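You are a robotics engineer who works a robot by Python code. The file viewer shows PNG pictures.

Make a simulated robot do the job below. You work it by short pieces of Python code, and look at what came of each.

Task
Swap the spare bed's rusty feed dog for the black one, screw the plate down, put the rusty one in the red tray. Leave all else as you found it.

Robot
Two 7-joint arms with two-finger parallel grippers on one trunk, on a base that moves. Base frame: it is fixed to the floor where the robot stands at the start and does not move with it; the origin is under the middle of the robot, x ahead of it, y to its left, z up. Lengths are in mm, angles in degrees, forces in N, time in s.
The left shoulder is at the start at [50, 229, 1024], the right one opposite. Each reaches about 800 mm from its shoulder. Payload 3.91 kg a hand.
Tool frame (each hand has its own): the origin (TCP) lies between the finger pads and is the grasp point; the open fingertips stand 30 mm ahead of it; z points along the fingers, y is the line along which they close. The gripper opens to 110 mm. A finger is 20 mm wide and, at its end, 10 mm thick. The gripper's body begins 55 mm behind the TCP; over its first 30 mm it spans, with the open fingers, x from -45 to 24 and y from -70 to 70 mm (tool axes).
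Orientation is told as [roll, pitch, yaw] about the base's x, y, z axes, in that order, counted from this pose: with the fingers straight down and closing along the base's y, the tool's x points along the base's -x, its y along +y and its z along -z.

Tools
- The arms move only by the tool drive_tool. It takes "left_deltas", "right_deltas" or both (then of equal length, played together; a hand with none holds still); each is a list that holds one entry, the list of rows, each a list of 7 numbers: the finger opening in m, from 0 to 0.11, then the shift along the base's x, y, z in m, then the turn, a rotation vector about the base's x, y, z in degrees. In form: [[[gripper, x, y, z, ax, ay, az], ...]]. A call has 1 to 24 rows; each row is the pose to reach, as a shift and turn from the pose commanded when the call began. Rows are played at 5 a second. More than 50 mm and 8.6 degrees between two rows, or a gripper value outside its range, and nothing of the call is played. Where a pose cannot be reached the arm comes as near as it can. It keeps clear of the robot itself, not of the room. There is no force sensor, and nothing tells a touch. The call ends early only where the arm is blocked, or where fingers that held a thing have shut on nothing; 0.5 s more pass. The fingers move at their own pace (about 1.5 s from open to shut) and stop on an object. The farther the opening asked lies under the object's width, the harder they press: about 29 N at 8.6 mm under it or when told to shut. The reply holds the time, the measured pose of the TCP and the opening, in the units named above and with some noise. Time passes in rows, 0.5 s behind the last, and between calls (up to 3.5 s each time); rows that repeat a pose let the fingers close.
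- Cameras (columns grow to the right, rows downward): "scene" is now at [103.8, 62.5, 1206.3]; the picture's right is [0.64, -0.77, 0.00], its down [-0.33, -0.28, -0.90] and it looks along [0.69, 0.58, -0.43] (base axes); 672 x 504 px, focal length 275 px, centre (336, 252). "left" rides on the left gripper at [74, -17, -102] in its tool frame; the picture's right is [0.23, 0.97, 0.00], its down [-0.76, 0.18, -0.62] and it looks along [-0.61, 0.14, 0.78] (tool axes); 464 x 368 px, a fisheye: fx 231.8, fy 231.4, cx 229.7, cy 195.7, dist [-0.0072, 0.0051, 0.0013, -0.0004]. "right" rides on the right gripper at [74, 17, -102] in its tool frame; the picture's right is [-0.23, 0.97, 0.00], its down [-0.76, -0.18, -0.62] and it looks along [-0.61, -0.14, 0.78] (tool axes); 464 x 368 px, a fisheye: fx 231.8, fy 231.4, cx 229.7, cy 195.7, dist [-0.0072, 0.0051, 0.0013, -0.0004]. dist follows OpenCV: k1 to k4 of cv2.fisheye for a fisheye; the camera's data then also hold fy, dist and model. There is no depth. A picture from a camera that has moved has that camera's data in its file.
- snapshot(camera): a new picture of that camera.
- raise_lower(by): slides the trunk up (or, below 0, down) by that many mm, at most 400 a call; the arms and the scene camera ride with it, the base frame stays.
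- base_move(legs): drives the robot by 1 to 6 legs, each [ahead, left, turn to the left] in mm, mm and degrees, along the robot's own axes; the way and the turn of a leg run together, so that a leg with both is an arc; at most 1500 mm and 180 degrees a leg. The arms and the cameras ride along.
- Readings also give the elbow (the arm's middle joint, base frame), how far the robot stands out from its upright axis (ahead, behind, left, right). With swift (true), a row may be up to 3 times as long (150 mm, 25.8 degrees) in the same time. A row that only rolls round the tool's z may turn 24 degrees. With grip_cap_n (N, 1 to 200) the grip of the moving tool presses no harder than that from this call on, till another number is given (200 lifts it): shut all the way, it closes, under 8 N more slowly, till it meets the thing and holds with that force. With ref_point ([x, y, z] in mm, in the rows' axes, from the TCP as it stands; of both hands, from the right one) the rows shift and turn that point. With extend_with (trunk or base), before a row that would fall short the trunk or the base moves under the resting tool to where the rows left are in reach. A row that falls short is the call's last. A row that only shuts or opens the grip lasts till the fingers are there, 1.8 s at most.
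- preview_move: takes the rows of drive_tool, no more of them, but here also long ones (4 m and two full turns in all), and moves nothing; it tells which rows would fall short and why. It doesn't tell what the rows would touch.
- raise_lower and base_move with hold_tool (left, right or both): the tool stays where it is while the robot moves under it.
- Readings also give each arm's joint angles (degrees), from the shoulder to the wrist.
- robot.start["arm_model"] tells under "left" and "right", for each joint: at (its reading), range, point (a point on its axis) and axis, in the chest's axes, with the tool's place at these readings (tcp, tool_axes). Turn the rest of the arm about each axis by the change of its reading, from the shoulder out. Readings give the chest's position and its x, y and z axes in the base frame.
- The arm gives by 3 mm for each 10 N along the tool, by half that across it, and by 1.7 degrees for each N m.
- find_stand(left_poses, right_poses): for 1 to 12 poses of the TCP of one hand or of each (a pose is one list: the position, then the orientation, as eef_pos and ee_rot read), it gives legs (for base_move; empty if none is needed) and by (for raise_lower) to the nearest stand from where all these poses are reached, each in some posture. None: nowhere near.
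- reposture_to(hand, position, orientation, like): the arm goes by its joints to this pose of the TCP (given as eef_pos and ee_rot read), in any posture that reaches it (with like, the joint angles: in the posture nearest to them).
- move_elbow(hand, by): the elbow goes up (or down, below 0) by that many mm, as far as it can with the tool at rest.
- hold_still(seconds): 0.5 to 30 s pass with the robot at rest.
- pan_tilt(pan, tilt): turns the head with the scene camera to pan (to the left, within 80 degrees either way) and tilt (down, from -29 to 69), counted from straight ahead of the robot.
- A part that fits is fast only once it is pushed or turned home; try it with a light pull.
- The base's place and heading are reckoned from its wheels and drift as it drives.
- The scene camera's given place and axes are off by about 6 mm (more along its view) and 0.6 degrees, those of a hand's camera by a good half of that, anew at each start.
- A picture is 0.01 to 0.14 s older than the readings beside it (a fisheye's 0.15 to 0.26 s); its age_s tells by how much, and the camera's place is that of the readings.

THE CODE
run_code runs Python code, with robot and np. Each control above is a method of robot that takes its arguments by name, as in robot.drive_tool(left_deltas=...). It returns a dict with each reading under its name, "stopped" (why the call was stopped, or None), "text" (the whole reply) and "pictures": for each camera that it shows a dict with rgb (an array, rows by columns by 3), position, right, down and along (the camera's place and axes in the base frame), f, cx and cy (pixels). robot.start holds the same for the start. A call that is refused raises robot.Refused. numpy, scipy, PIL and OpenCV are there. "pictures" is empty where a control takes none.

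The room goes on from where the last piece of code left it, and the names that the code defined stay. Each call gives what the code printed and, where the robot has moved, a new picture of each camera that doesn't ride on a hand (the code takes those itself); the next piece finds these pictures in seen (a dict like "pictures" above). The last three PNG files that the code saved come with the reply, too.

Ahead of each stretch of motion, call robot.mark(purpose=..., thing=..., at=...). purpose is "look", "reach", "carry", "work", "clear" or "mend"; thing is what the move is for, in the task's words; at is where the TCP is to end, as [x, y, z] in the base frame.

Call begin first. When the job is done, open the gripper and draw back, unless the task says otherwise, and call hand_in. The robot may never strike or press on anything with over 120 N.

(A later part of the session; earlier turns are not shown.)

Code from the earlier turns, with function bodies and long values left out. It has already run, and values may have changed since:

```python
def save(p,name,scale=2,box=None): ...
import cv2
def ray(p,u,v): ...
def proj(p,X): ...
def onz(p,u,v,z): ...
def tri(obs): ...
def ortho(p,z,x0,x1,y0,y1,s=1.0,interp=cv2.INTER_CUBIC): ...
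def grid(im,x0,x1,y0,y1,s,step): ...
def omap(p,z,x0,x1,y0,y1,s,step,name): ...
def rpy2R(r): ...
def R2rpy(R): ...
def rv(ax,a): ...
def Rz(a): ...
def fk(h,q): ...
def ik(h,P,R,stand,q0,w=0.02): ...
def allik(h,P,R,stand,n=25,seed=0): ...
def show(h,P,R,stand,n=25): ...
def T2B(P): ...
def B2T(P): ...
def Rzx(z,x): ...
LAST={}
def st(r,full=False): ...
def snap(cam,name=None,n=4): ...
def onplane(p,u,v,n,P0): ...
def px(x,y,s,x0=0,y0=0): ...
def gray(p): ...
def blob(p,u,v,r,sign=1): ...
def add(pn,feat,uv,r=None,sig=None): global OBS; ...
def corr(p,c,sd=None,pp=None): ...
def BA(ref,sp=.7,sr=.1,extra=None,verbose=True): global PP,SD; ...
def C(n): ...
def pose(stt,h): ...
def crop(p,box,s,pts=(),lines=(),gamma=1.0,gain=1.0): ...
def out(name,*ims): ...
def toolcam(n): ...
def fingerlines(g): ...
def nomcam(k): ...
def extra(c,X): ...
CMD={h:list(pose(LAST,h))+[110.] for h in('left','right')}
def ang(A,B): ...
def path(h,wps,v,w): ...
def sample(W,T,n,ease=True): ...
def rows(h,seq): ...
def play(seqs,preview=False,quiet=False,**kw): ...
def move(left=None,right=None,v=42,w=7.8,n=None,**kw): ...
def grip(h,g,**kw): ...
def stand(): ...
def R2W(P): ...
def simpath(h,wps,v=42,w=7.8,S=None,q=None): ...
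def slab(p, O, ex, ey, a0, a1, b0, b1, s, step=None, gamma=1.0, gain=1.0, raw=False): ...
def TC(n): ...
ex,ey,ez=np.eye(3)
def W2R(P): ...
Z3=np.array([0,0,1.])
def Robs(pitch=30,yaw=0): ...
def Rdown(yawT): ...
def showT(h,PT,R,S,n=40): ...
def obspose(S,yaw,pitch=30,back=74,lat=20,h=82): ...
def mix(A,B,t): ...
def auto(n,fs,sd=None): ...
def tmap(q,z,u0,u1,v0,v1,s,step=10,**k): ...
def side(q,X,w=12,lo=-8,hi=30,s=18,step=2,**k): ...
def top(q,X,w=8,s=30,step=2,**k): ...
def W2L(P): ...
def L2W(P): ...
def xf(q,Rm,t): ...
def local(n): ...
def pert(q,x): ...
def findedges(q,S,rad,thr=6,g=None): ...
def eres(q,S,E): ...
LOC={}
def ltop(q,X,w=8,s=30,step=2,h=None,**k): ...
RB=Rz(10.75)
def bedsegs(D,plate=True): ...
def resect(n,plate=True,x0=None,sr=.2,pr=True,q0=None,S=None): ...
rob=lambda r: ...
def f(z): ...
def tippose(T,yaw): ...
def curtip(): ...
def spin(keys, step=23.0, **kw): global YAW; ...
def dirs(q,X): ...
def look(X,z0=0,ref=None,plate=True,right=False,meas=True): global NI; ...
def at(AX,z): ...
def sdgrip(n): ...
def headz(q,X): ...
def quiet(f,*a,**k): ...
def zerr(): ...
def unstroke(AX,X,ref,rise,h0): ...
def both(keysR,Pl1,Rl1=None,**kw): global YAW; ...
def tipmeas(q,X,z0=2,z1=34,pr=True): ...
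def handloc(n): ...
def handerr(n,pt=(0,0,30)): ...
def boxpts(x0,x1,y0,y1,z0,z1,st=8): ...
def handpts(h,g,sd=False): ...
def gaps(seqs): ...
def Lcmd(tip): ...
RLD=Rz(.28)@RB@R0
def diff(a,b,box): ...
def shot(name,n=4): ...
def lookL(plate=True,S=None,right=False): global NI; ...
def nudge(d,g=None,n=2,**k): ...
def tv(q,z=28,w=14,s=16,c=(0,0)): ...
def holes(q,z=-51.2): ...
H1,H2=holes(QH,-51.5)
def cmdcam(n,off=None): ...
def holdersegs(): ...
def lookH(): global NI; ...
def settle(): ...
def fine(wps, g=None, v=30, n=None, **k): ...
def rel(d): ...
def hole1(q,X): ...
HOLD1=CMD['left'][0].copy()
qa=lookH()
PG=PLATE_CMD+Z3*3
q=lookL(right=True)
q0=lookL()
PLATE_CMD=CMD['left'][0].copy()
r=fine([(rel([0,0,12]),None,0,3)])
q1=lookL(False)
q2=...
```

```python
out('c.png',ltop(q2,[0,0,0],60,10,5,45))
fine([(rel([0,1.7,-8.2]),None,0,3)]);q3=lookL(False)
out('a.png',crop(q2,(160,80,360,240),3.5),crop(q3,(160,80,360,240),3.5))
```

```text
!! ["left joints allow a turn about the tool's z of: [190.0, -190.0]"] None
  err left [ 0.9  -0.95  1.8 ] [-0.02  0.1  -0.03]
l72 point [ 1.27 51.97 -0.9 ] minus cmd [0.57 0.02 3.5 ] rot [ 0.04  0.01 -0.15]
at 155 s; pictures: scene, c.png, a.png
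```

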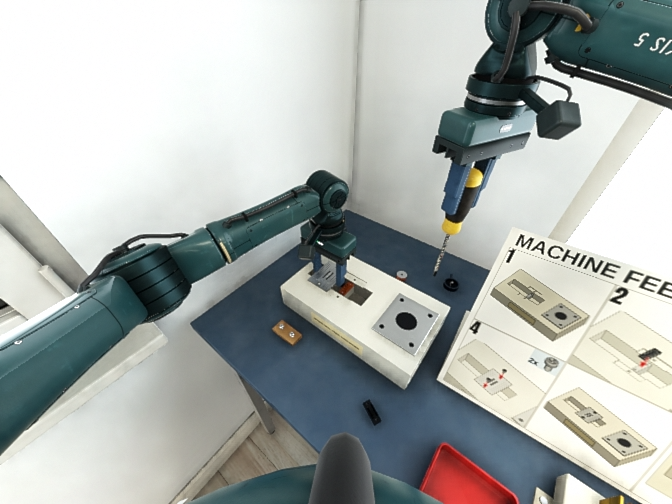

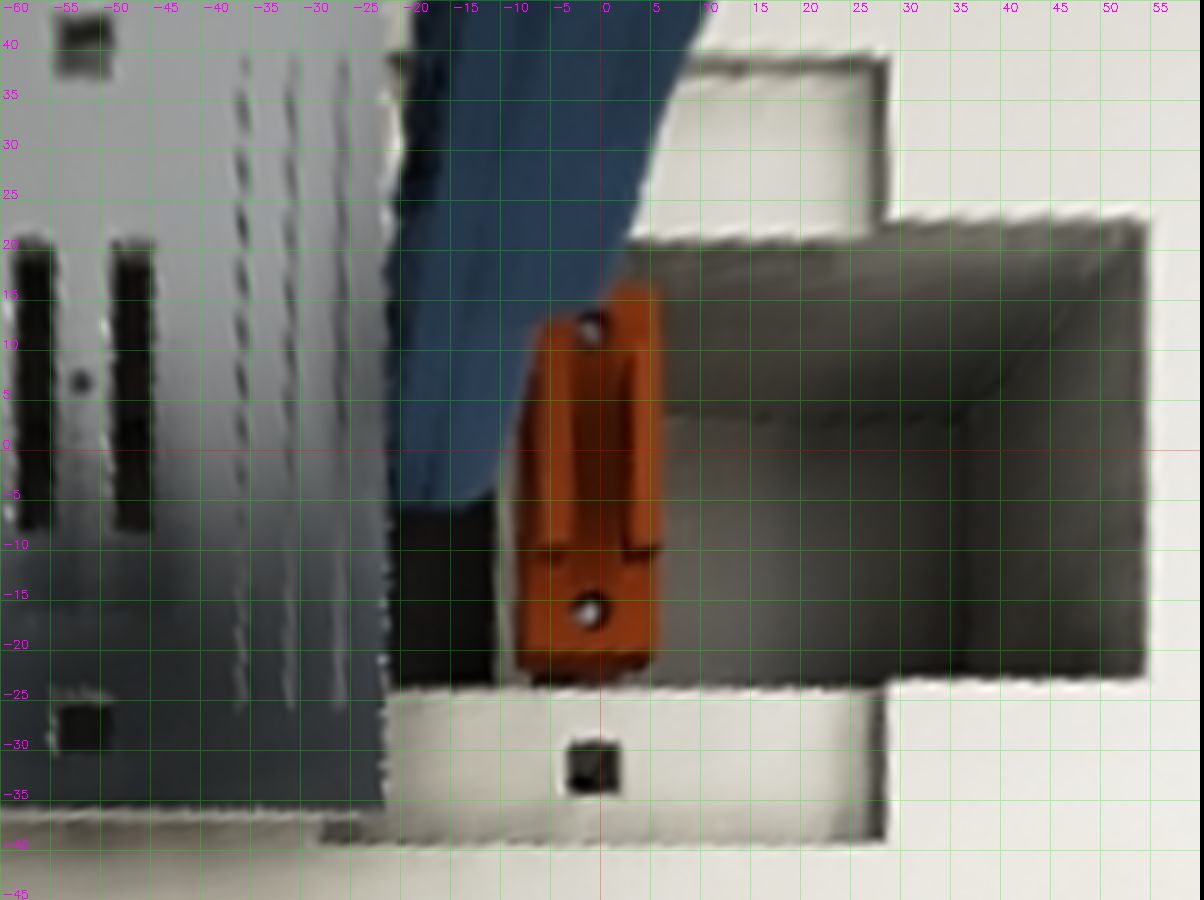

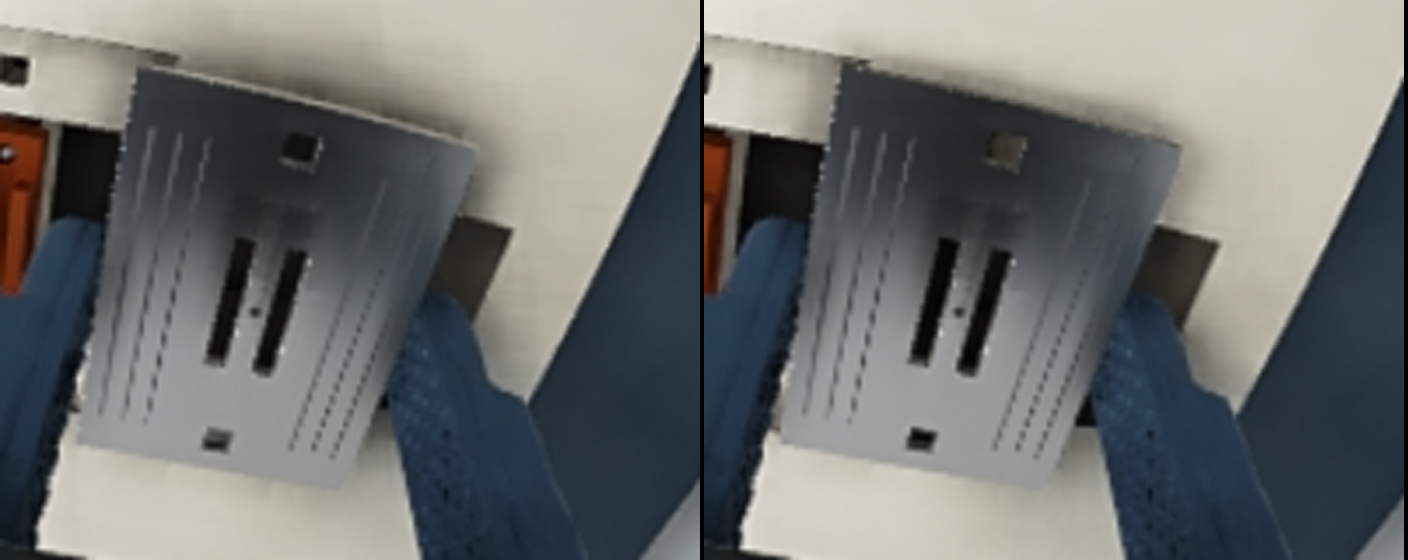

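```python
PLATE_PARK=CMD['left'][0].copy()
robot.mark(purpose='clear',thing='plate',at=(PLATE_PARK+Z3*15).round().tolist())
grip('left',60,quiet=True);qa=lookL(False);print(LAST['left_finger_gap']);PARK_N=qa['name']
LOFF=np.array([.2,.2,3.2])
robot.mark(purpose='reach',thing='rusty feed dog',at=Lcmd([0.5,0,-4.2]).round().tolist())
fine([(rel([0,0,15]),None,60,8),(Lcmd([.5,28,19]),None,30,12),(Lcmd([.5,0,12]),None,20,12)])
q=lookL(False);print(LAST['left_finger_gap']);out('a.png',crop(qa,(160,80,360,240),3.5),crop(q,(130,80,330,240),3.5));out('b.png',ltop(q,[0,0,-3.5],40,12,5,30))
```

```text
!! ["left joints allow a turn about the tool's z of: [190.0, -190.0]"] None
  err left [ 1.   -0.85  1.8 ] [-0.02  0.1  -0.03]
l73 point [ 1.34 52.02 -1.08] minus cmd [0.64 0.07 3.32] rot [-0.    0.04 -0.12]
60.4
!! ["left joints allow a turn about the tool's z of: [190.0, -180.0]"] None
  err left [ 0.36 -1.34 -0.2 ] [-0.04  0.2   0.07]
l74 point [ 0.58  0.35 11.56] minus cmd [0.28 0.55 2.76] rot [-0.09  0.17 -0.04]
20.6
at 158 s; pictures: scene, a.png, b.png
```

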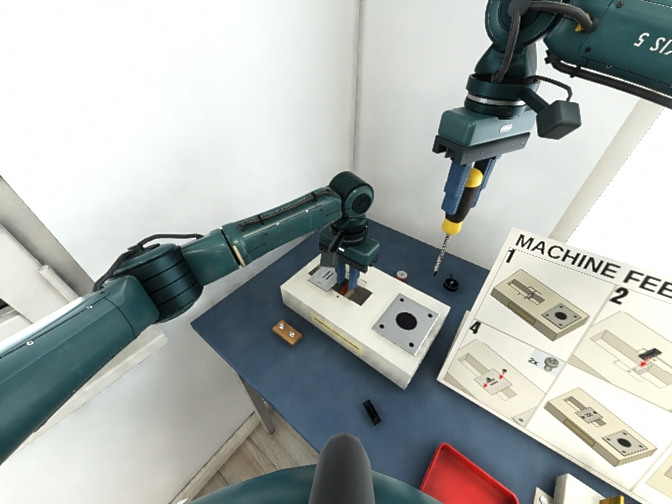

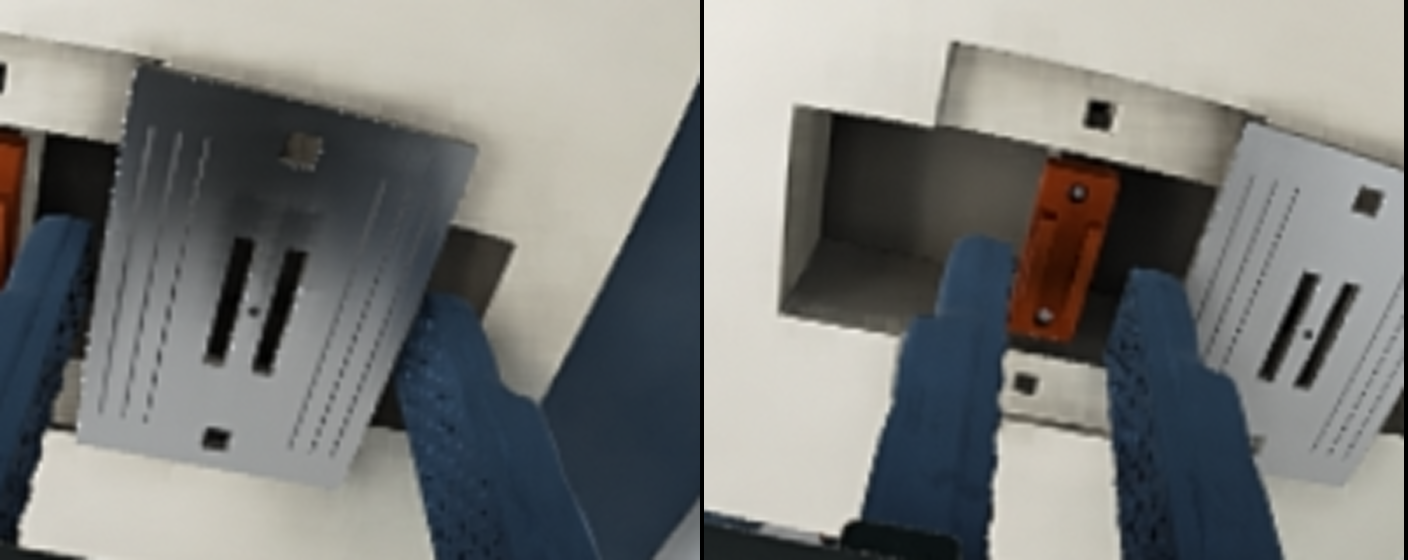

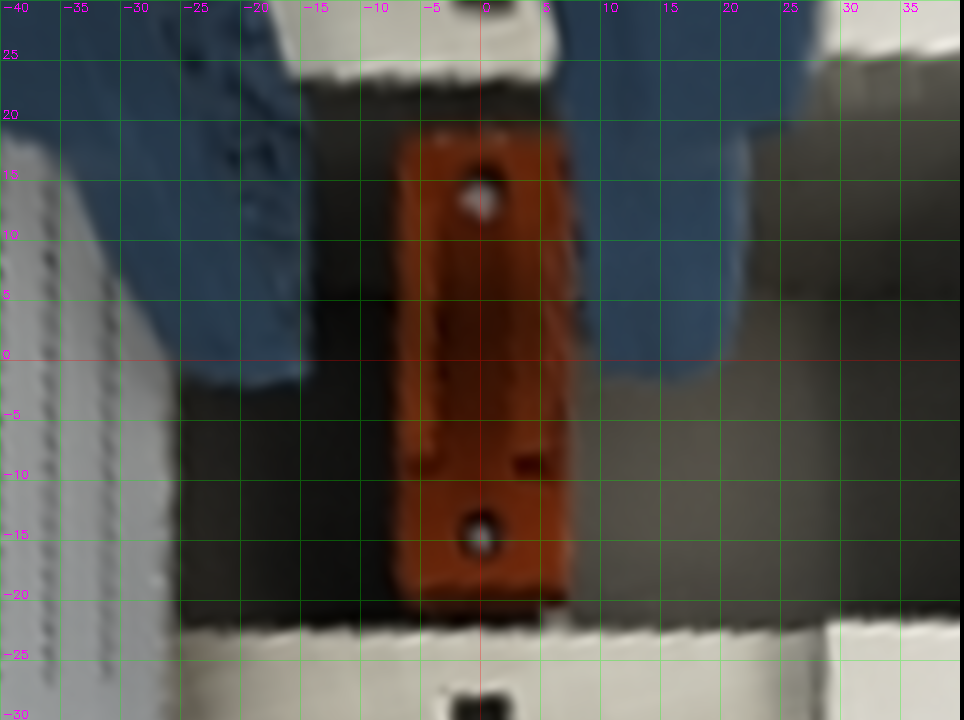

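```python
fine([(rel([0,-.1,-16]),None,20,5)])
grip('left',0,grip_cap_n=200,quiet=True);print('gap',LAST['left_finger_gap']);q0=lookL(False);DOG_G=q0['name'];DOG_CMD=CMD['left'][0].copy()
robot.mark(purpose='work',thing='rusty feed dog',at=(DOG_CMD+Z3*14).round().tolist())
r=fine([(rel([0,0,14]),None,0,2.5)]);print('gap',LAST['left_finger_gap'])
q1=lookL(False);DOG_UP=q1['name']
def dv(q,z=29.5,s=12,g=.6,gain=1.): return slab(TC(q['name']),[0,0,z],ey,ex,-16,16,-24,38,s,4,gamma=g,gain=gain)
out('a.png',dv(q0),dv(q1))
```

```text
!! ["left joints allow a turn about the tool's z of: [190.0, -180.0]"] None
  err left [0.04 1.06 1.2 ] [-0.16  0.28 -0.03]
!! ["left joints allow a turn about the tool's z of: [190.0, -180.0]"] None
  err left [0.24 0.56 1.1 ] [-0.14  0.18 -0.13]
gap 12.7
l75 point [ 0.9   0.28 -4.51] minus cmd [0.6  0.58 2.69] rot [-0.12  0.2  -0.02]
!! ["left joints allow a turn about the tool's z of: [190.0, -180.0]"] None
  err left [ 0.14 -0.44  1.6 ] [-0.16  0.28 -0.13]
gap 12.7
l76 point [1.15 0.29 8.16] minus cmd [0.85 0.59 1.36] rot [-0.1   0.29 -0.02]
at 162 s; pictures: scene, a.png
```

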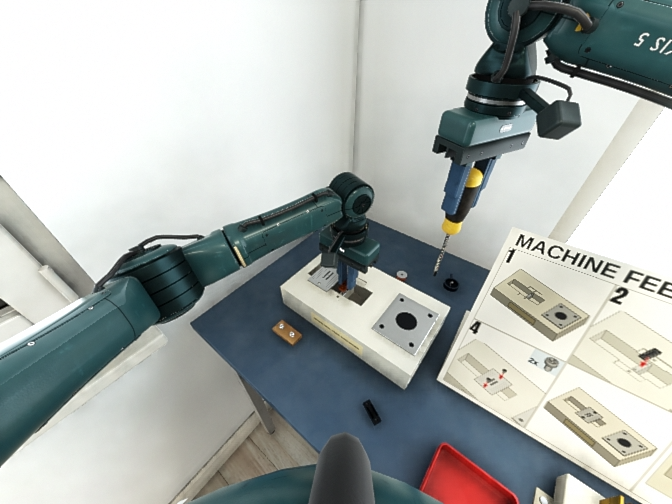

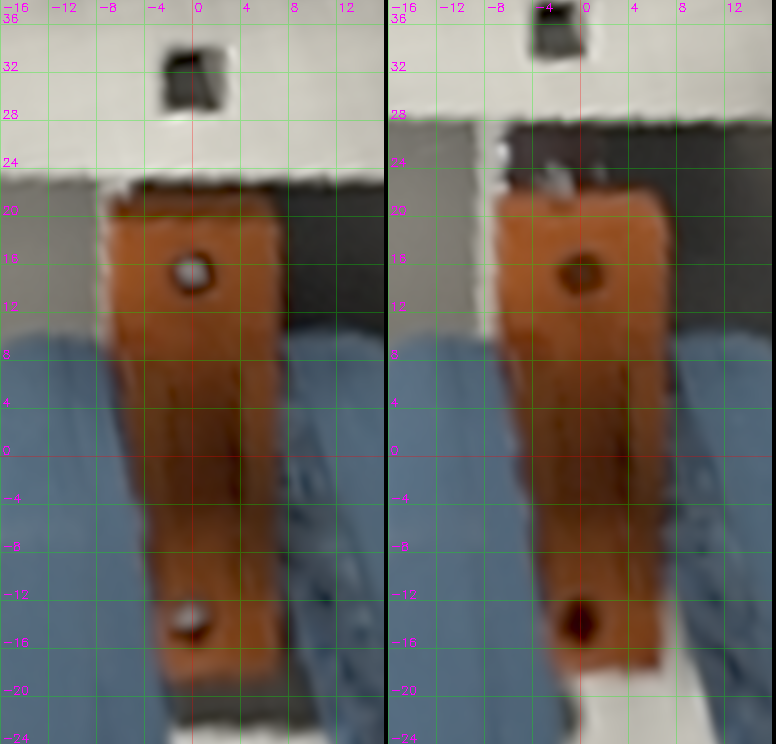

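```python
qs=shot('s76');qs=resect('s76',False)
out('a.png',ltop(qs,[-165,-260,-36],150,4,20,70),);out('b.png',ltop(LOC['l57'],[-157,-173,-56],35,9,5,30,gamma=.45),ltop(LOC['l10'],[-157,-173,-56],35,9,5,30,gamma=.45))
TRAY=np.array([-168,-322,-58.]);RT_=Rz(20)@RLD
wl=[(Lcmd([-4,0,30]),None,0,20),(Lcmd([-100,-50,36]),RLD,0),(Lcmd([-157,-190,15]),mix(RLD,RT_,.5),0),(Lcmd(TRAY+[0,10,48]),RT_,0),(Lcmd(TRAY+[0,0,14]),RT_,0,18)]
simpath('left',wl);move(left=wl,preview=True);W,T=path('left',wl,42,7.8);gaps({'left':sample(W,T,14)})
```

```text
s76 [ 0.16 -0.52  1.05  0.03 -0.04 -0.01] n 58 med px 0.13
left 0 [ 68.   7. -68.  68.  62. -99.  22.] e0.0 elT [ 500.  507. 1042.]
left 3 [  61.   16.  -67.  100.   64. -107.   41.] e0.0 elT [ 454.  538. 1013.]
left 6 [  54.    5.  -73.  109.   58. -111.   68.] e0.0 elT [476. 479. 975.]
left 9 [  48.  -13.  -82.  100.   50. -111.   87.] e0.0 elT [500. 381. 952.]
left 12 [  44.  -16.  -87.   93.   45. -106.   89.] e0.0 elT [495. 357. 942.]
every row is in reach
[(77, 855), (65, 866), (50, 868), (56, 871), (62, 867), (67, 862), (84, 857), (104, 851), (120, 844), (137, 836), (152, 828), (167, 815), (180, 799), (186, 791)]
at 162 s; pictures: scene, a.png, b.png
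```

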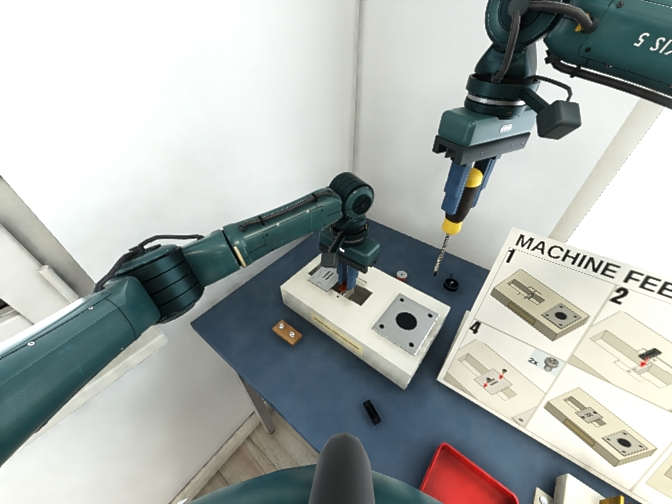

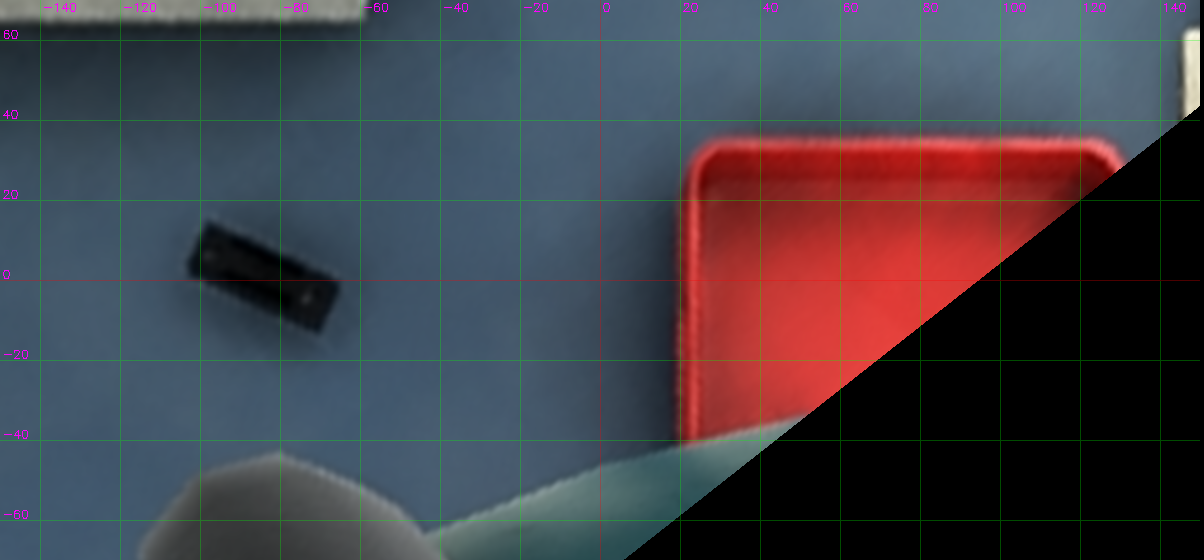

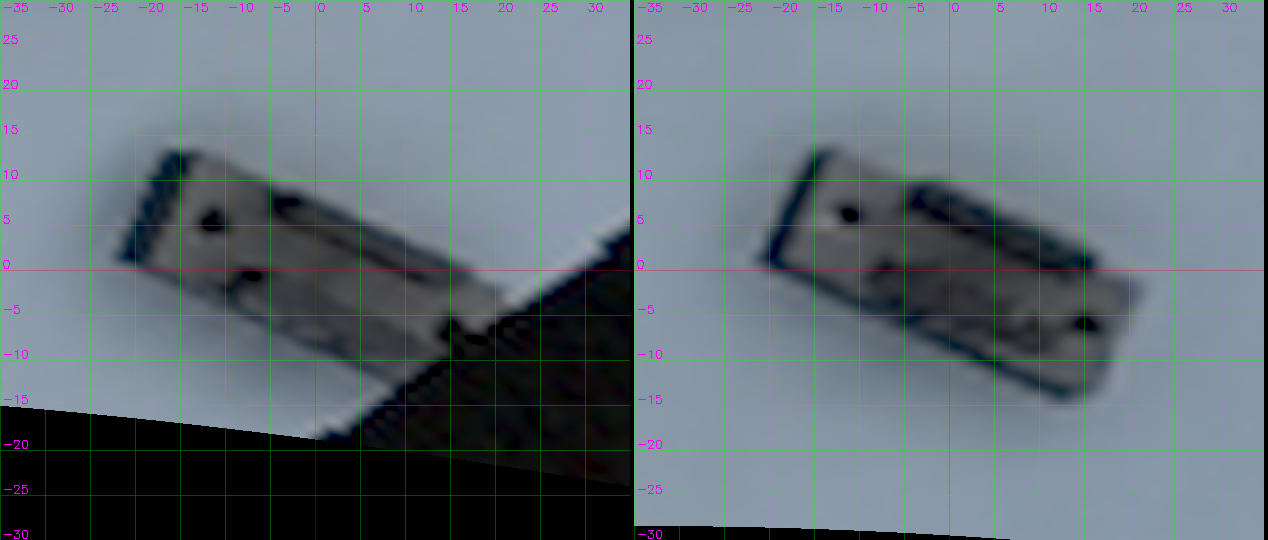

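```python
TRAY=np.array([-169,-324,-58.5])
wl=[(Lcmd([-4,0,30]),None,0,20),(Lcmd([-100,-50,36]),RLD,0),(Lcmd([-157,-190,15]),mix(RLD,RT_,.5),0),(Lcmd(TRAY+[0,10,48]),RT_,0),(Lcmd(TRAY+[0,0,12]),RT_,0,18)]
robot.mark(purpose='carry',thing='rusty feed dog to the red tray',at=Lcmd(TRAY+[0,0,3.6]).round().tolist())
r=fine(wl,v=40);st(r)
q=lookH();out('a.png',crop(q,(0,0,464,280),2));out('b.png',ltop(q,[-165,-260,-36],150,4,20,70))
```

```text
!! ["left joints allow a turn about the tool's z of: [270.0, -90.0]"] None
  err left [-0.15 -0.81  0.8 ] [-0.02  0.22 -0.03]
left [585.9, 203.1, 820.1] [0.1, 0.2, 31.0] gap 12.7 q [57, -17, -96, 93, 59, -96, 97] elbT [530. 376. 996.]
right [770.4, 409.3, 1110.4] [0.0, -0.2, 75.8] gap 29.3 q [107, 33, -88, 88, -76, 102, -155] elbT [ 816.  -37. 1234.]
t 164.7 base [320.1, 177.2, 44.0] chest [320.3, 178.5, 1151.5]
l77 cmd tip [-169.  -324.   -46.5]
at 165 s; pictures: scene, a.png, b.png
```

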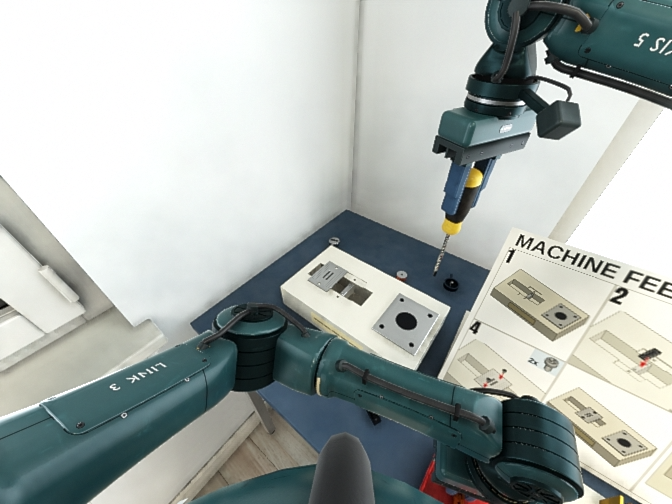

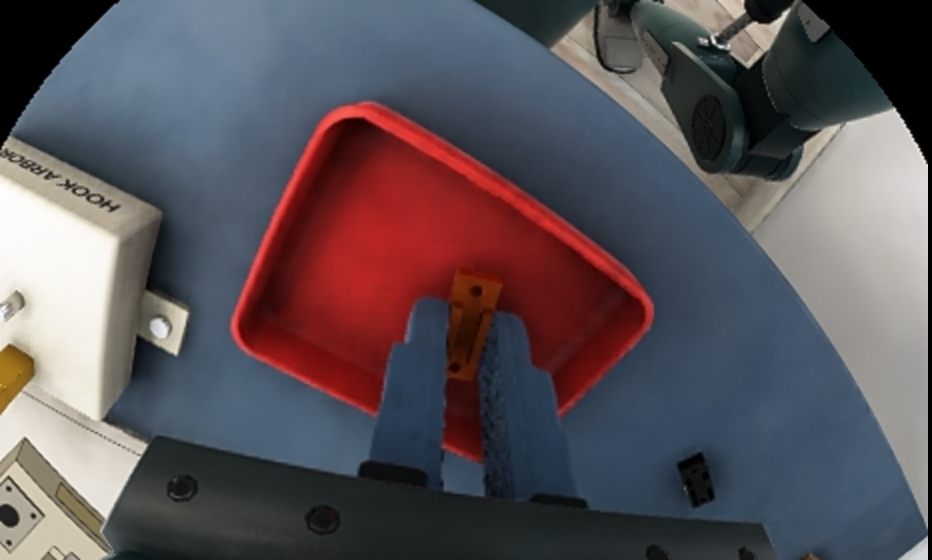

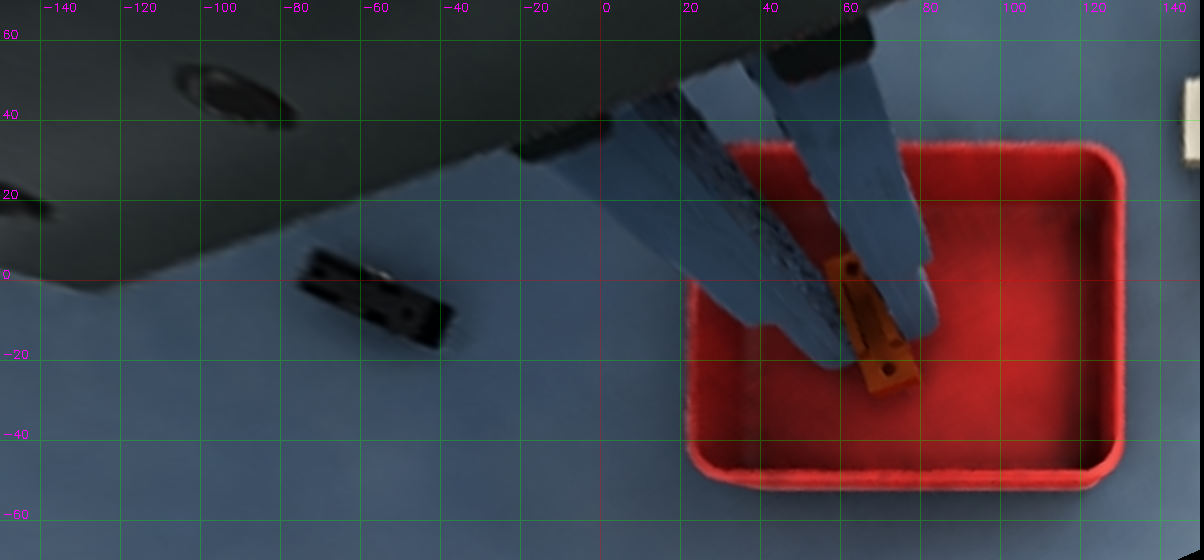

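```python
def via(q,c,a,b): return (q,*proj(q,np.array(c,float)+[b,-a,0])[0])
print(tri([via(LOC['l10'],[-157,-173,-56],-11,6.2),via(q,[-165,-260,-36],-70.5,2)]),tri([via(LOC['l10'],[-157,-173,-56],15.2,-6),via(q,[-165,-260,-36],-48.2,-8.5)]))
fine([(rel([0,0,-8.3]),None,0,3)]);qa=lookH()
robot.mark(purpose='clear',thing='rusty feed dog',at=rel([0,0,40]).round().tolist())
grip('left',24,quiet=True);qb=lookH()
BD=np.array([-157.3,-175,-61.]);RBD=Rz(65)@RLD
robot.mark(purpose='reach',thing='black feed dog',at=Lcmd(BD+[0,0,3.8]).round().tolist())
r=fine([(rel([0,0,42]),None,24,21),(Lcmd(BD+[0,-25,42]),mix(RT_,RBD,.9),24),(Lcmd(BD+[0,0,18]),RBD,24,18)],v=36);st(r)
q=lookH();out('a.png',dv(qa,g=1),dv(qb,g=1),dv(q,z=43.5,g=.45))
out('b.png',crop(q,(0,0,464,280),2))
```

```text
(array([-151.5, -160.9,  -54.6]), [0.4, 0.4]) (array([-163.7, -186.9,  -54.6]), [0.5, 0.5])
!! ["left joints allow a turn about the tool's z of: [270.0, -90.0]"] None
  err left [-0.65  2.39  6.1 ] [-0.02  0.22 -0.03]
l78 cmd tip [-169.  -324.   -54.8]
!! ["left joints allow a turn about the tool's z of: [270.0, -90.0]"] None
  err left [0.05 0.09 4.5 ] [-0.05  0.09 -0.03]
l79 cmd tip [-169.  -324.   -54.8]
!! ["left joints allow a turn about the tool's z of: [310.0, -60.0]"] None
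  err left [-0.35 -0.68  0.2 ] [ 0.    0.   -0.03]
left [569.4, 351.8, 823.0] [0.0, 0.0, 76.0] gap 24.0 q [58, 8, -88, 106, 59, -96, 128] elbT [474. 495. 990.]
right [771.2, 409.6, 1110.5] [0.0, -0.2, 75.8] gap 29.3 q [108, 33, -88, 88, -76, 102, -155] elbT [ 812.  -37. 1232.]
t 169.3 base [320.1, 177.2, 44.0] chest [320.3, 178.9, 1149.8]
l80 cmd tip [-157.3 -175.   -43. ]
at 169 s; pictures: scene, a.png, b.png
```

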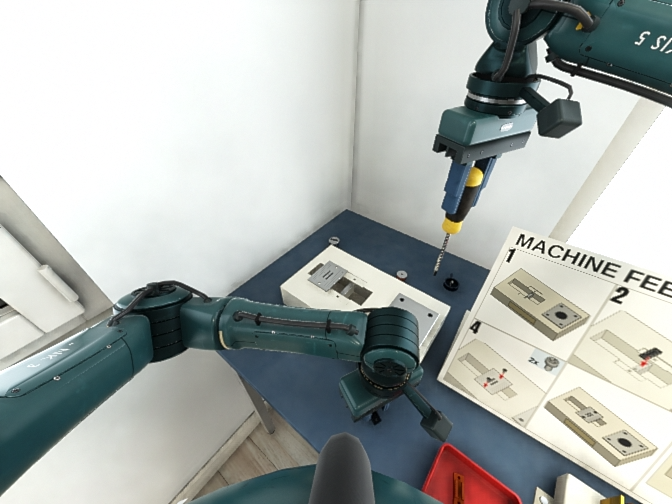

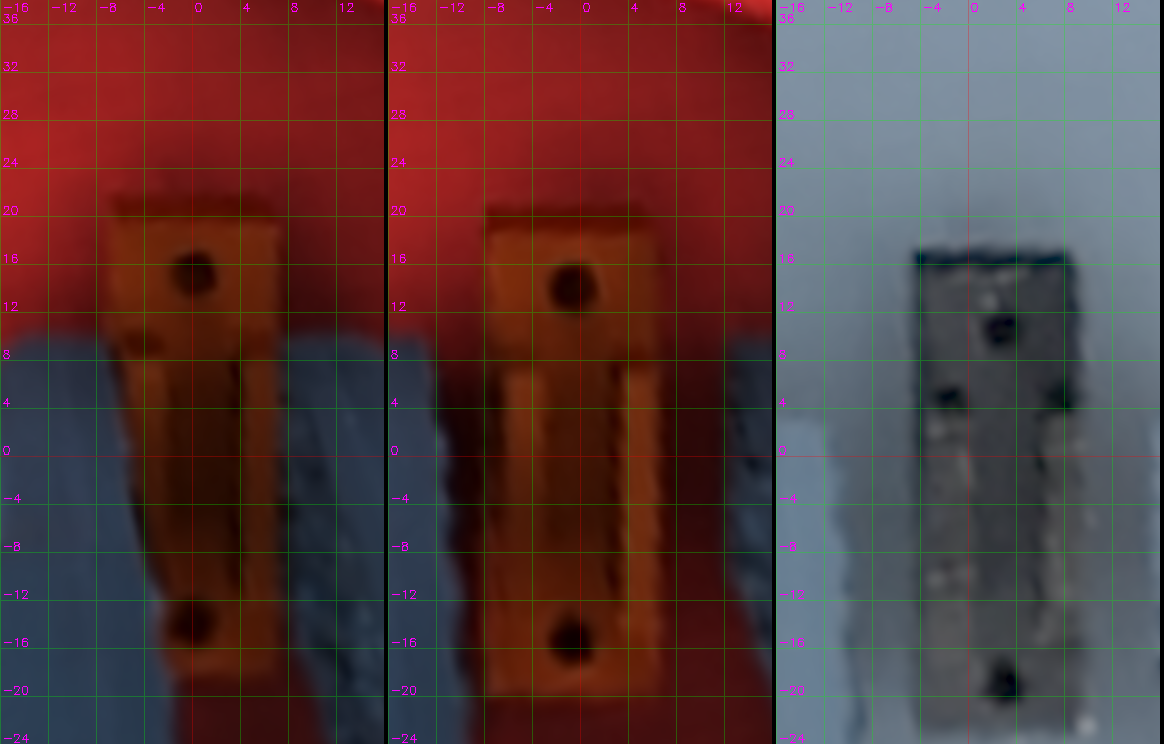

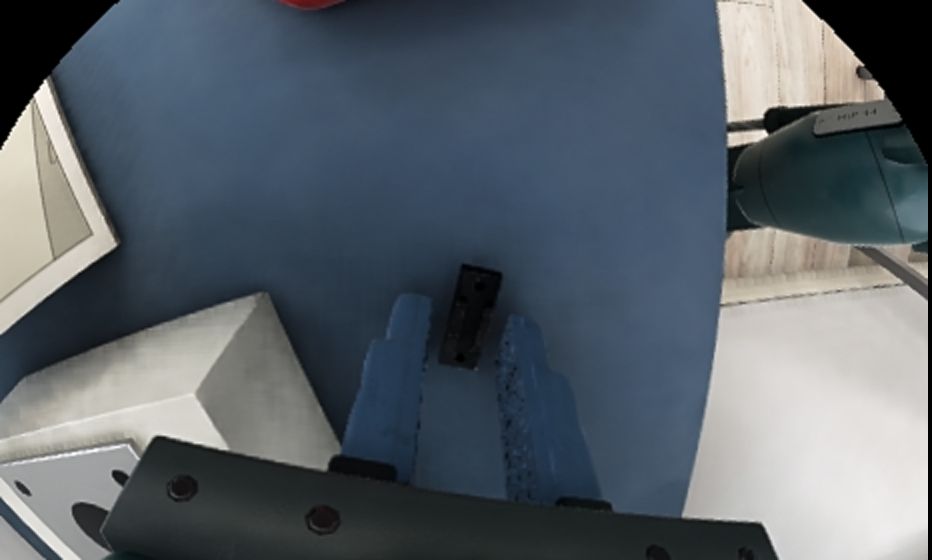

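```python
def trel(d): return CMD['left'][0]+CMD['left'][1]@np.array(d,float)
fine([(trel([-3.5,2.4,4]),None,22,5),(trel([-3.5,2.4,10.8]),None,20,3.5)])
q=lookH();out('a.png',dv(LOC[DOG_G]),dv(q,g=.45))
def dogholes(q,z=29.5,guess=((15.2,0),(-13.8,0))):
    t=TC(q['name']);o=[]
    for x,y in guess:
        uv=proj(t,[x,y,z])[0];uv=blob(t,*blob(t,*uv,5),4);o.append(onz(t,*uv,z)[:2])
    o=np.array(o);print('holes',o.ravel(),'mid',o.mean(0),'spacing %.2f'%np.linalg.norm(o[0]-o[1]));return o
dogholes(LOC['l77']);dogholes(LOC['l79']);dogholes(q)
```

```text
!! ["left joints allow a turn about the tool's z of: [310.0, -60.0]"] None
  err left [0.04 0.85 0.7 ] [ 0.    0.   -0.03]
l81 cmd tip [-158.02 -170.82  -53.8 ]
holes [ 14.99   0.16 -13.65   0.08] mid [0.67 0.12] spacing 28.65
holes [ 13.88  -0.61 -15.29  -0.66] mid [-0.71 -0.64] spacing 29.17
holes [ 17.02  -0.29 -12.    -0.39] mid [ 2.51 -0.34] spacing 29.02
at 171 s; pictures: scene, a.png
```

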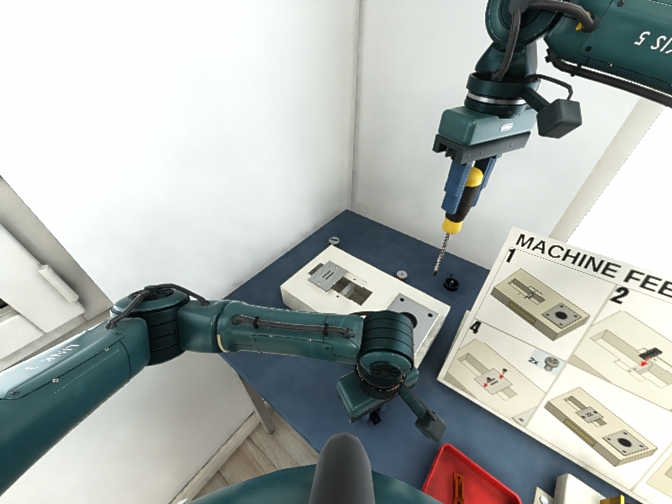

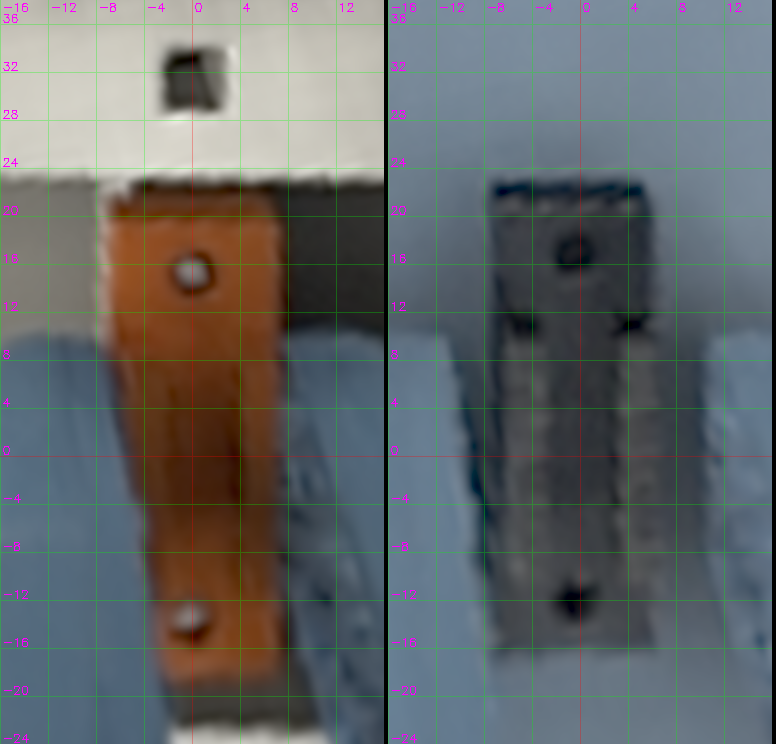

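```python
z0=LAST['left_eef_pos'][2]
fine([(trel([.6,0,3.3]),None,20,1.7)]);print(LAST['left_eef_pos'][2]-z0)
qa=lookH();dogholes(qa);out('a.png',dv(LOC['l79']),dv(q,g=.45),dv(qa,g=.45))
def relmotion(a,b,z,mask=None):
    # camera shift between two left pictures from tracked corners on the plane tool-z = z
    A,B=[np.clip(gray(x),0,255).astype(np.uint8) for x in(a,b)];t=TC(a['name'])
    p0=cv2.goodFeaturesToTrack(A,60,.01,5,mask=mask);p1,s,_=cv2.calcOpticalFlowPyrLK(A,B,p0,None,winSize=(11,11));return np.c_[p0[:,0],(p1-p0)[:,0]]
m=np.zeros((368,464),np.uint8);m[:215,10:160]=1
print(relmotion(q,qa,33,m)[:14])
```

```text
!! ["left joints allow a turn about the tool's z of: [310.0, -60.0]"] None
  err left [-0.12 -0.07  1.3 ] [ 0.    0.   -0.03]
-2.7000000000000455
l82 cmd tip [-158.27 -171.36  -57.1 ]
holes [ 14.89  -0.04 -14.65   0.23] mid [0.12 0.09] spacing 29.55
[[ 15.    51.    -2.53   3.92]
 [ 46.   122.    -2.84   2.5 ]
 [ 11.    56.    -2.43   3.73]
 [ 34.   117.    -2.83   2.47]
 [ 14.   130.    -3.15   2.87]
 [ 84.   202.    -3.33   5.22]
 [ 16.    79.    -3.25   2.02]
 [120.   149.     0.02   1.7 ]
 [ 11.    68.    -2.29   4.6 ]
 [ 35.    24.     0.02  -0.01]
 [ 29.    31.     0.02   0.01]
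 [ 26.    35.    -0.    -0.  ]
 [ 64.   167.    -0.36   2.13]
 [ 20.    43.    -2.36   3.43]]
at 171 s; pictures: scene, a.png
```

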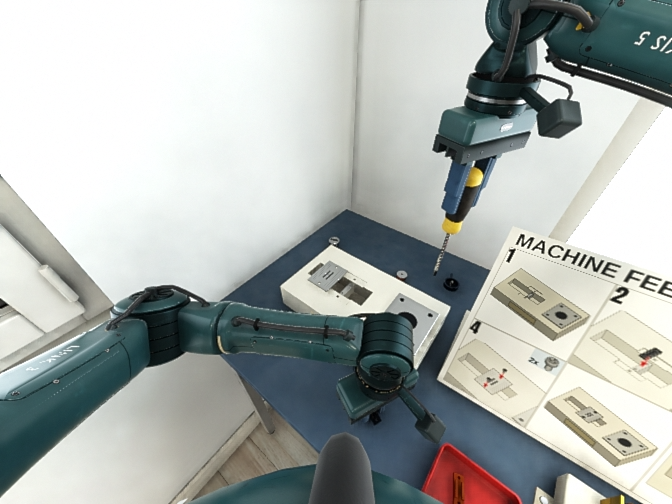

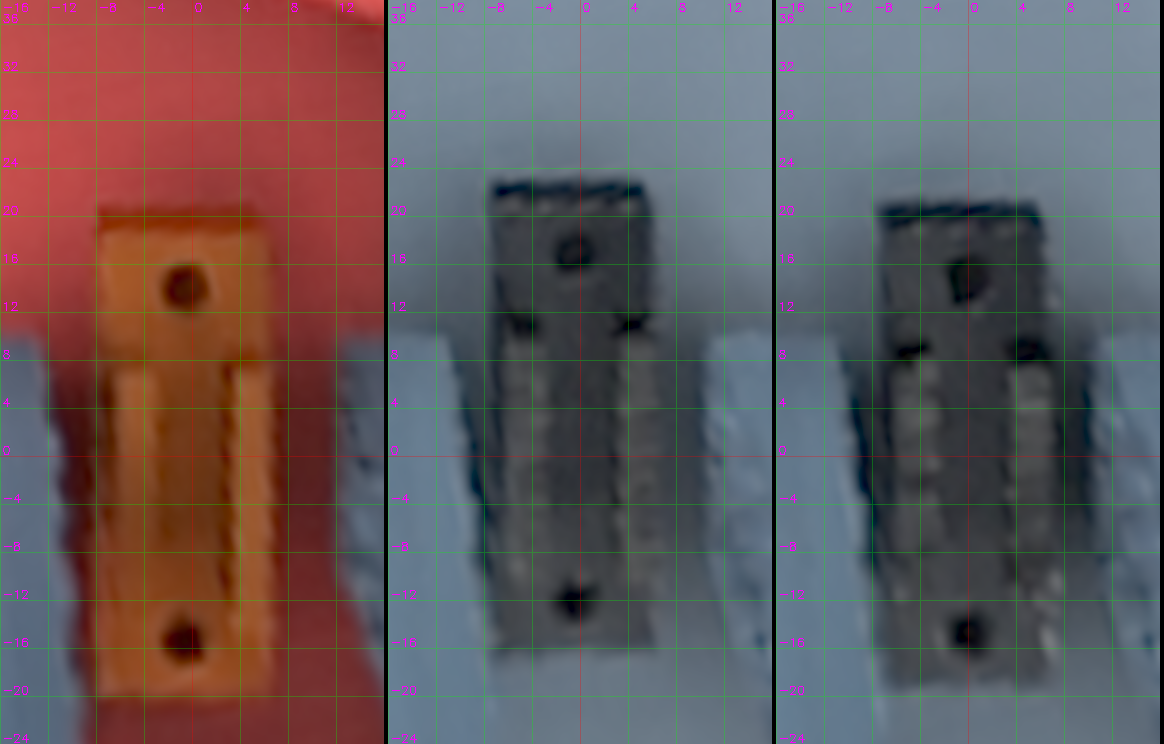

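```python
grip('left',0,quiet=True);print('gap',LAST['left_finger_gap']);qg=lookH();dogholes(qg)
robot.mark(purpose='carry',thing='black feed dog to its pins',at=(DOG_CMD-Z3*1.6).round().tolist())
wl=[(rel([0,0,25]),None,0,14),(Lcmd([-140,-150,22]),mix(RBD,RLD,.25),0),(DOG_CMD+RB@[-25,-20,36],RLD,0),(DOG_CMD+RB@[.3,0,26],RLD,0,22),(DOG_CMD+RB@[.3,0,11.1],RLD,0,8)]
W,T=path('left',wl,36,7.8)
if gaps({'left':sample(W,T,14)})>25:
    r=fine(wl,v=36);print('gap',LAST['left_finger_gap'],LAST['left_joint angles'])
    q=lookL(False);dogholes(q);out('a.png',dv(LOC[DOG_UP]),dv(q,g=.45),dv(qg,g=.45));out('b.png',crop(q,(160,80,320,240),5,gamma=.6))
```

```text
!! ["left joints allow a turn about the tool's z of: [310.0, -60.0]"] None
  err left [-0.12 -0.17  1.4 ] [ 0.    0.   -0.23]
gap 13.1
l83 cmd tip [-158.27 -171.36  -57.1 ]
holes [ 14.54   0.77 -14.83   0.98] mid [-0.14  0.87] spacing 29.37
[(127, 786), (127, 801), (103, 826), (76, 853), (61, 859), (53, 860), (47, 862), (42, 864), (44, 865), (53, 867), (67, 862), (77, 854), (79, 846), (79, 842)]
!! ["left joints allow a turn about the tool's z of: [190.0, -150.0]"] None
  err left [0.25 0.4  0.5 ] [-0.22  0.06 -0.13]
gap 13.1 [75.3, 8.2, -82.6, 66.2, 74.8, -88.8, 24.2]
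l84 point [1.15 0.85 8.57] minus cmd [0.55 1.15 4.67] rot [-0.27  0.09 -0.14]
holes [ 16.59   3.43 -14.9    0.63] mid [0.85 2.03] spacing 31.61
at 175 s; pictures: scene, a.png, b.png
```

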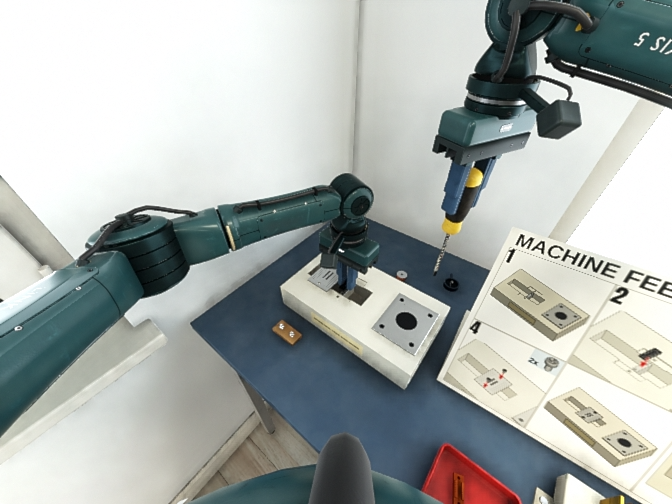

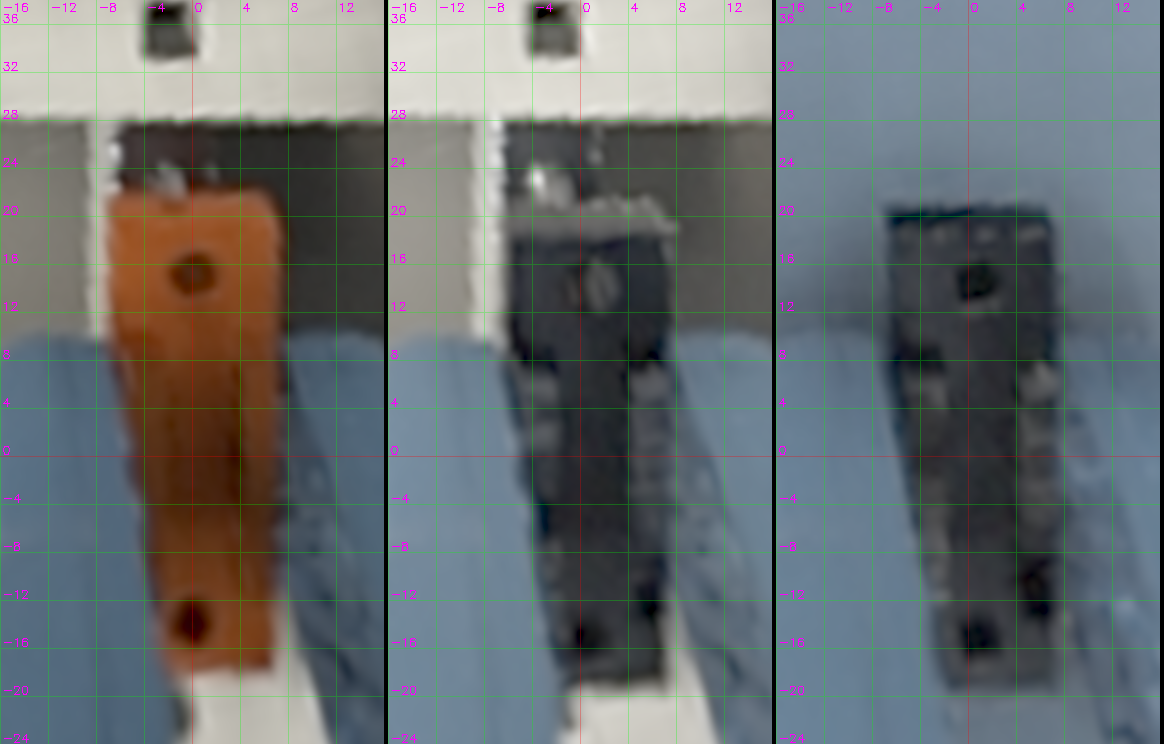

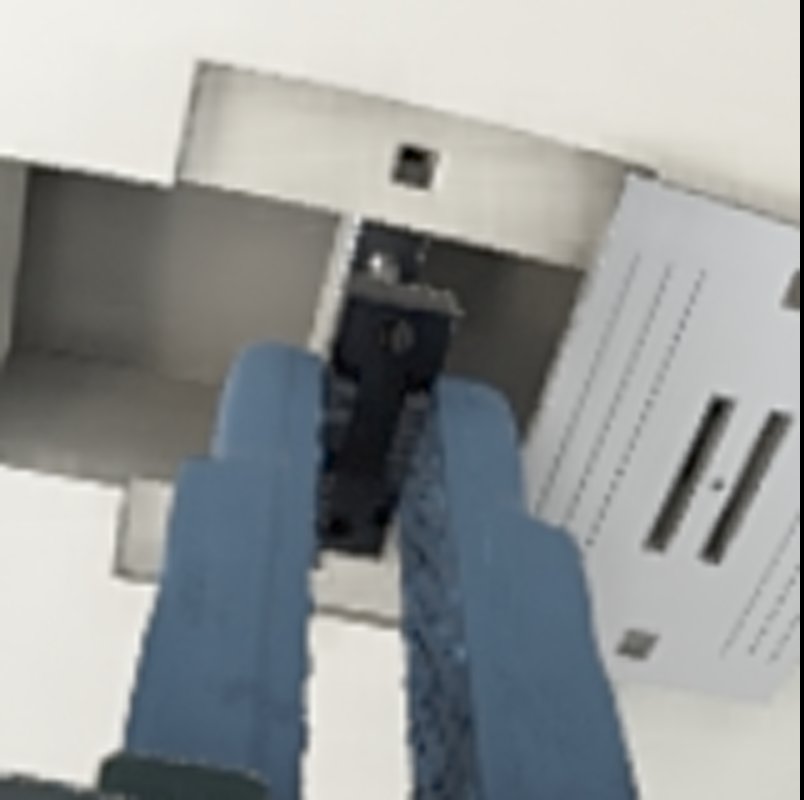

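```python
fine([(rel([0,-.5,-6]),None,0,3)]);q=lookL(False)
e=np.array([1.15,.28])-q['tip'][:2];print(e)
out('a.png',dv(q,g=.45))
```

```text
!! ["left joints allow a turn about the tool's z of: [190.0, -150.0]"] None
  err left [ 0.06 -0.41 -0.7 ] [-0.12  0.08 -0.03]
l85 point [ 0.74 -0.06  1.6 ] minus cmd [0.14 0.74 3.7 ] rot [-0.08  0.13 -0.07]
[0.41 0.34]
at 176 s; pictures: scene, a.png
```

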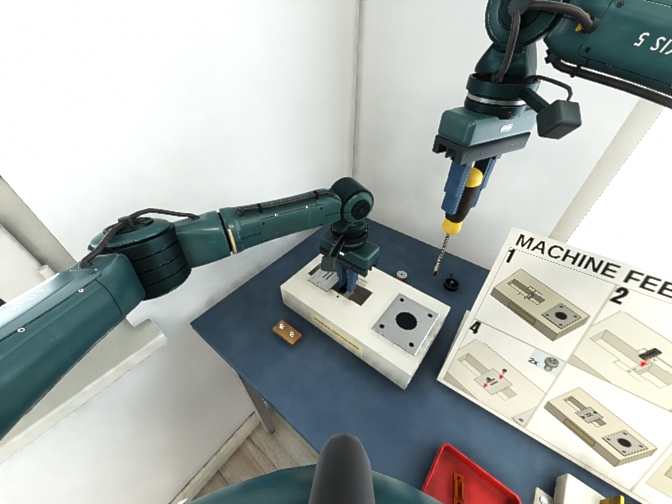

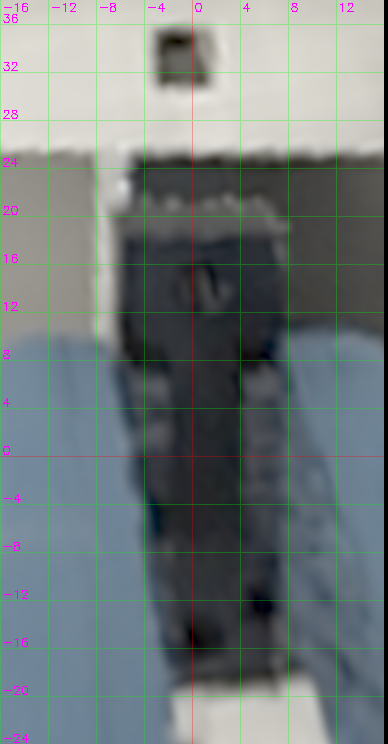

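```python
robot.mark(purpose='work',thing='black feed dog',at=rel([0,0,-9]).round().tolist())
fine([(rel([.35,.2,-1]),None,0,1),(rel([.35,.2,-8.5]),None,0,1.9)]);q=lookL(False);print(LAST['left_finger_gap'])
out('a.png',dv(LOC[DOG_G]),dv(q,g=.45))
```

```text
!! ["left joints allow a turn about the tool's z of: [190.0, -150.0]"] None
  err left [-0.05 -1.17  2.3 ] [-0.12  0.08 -0.03]
l86 point [ 1.54  0.19 -6.96] minus cmd [0.59 0.79 3.64] rot [-0.06  0.19 -0.09]
13.1
at 178 s; pictures: scene, a.png
```

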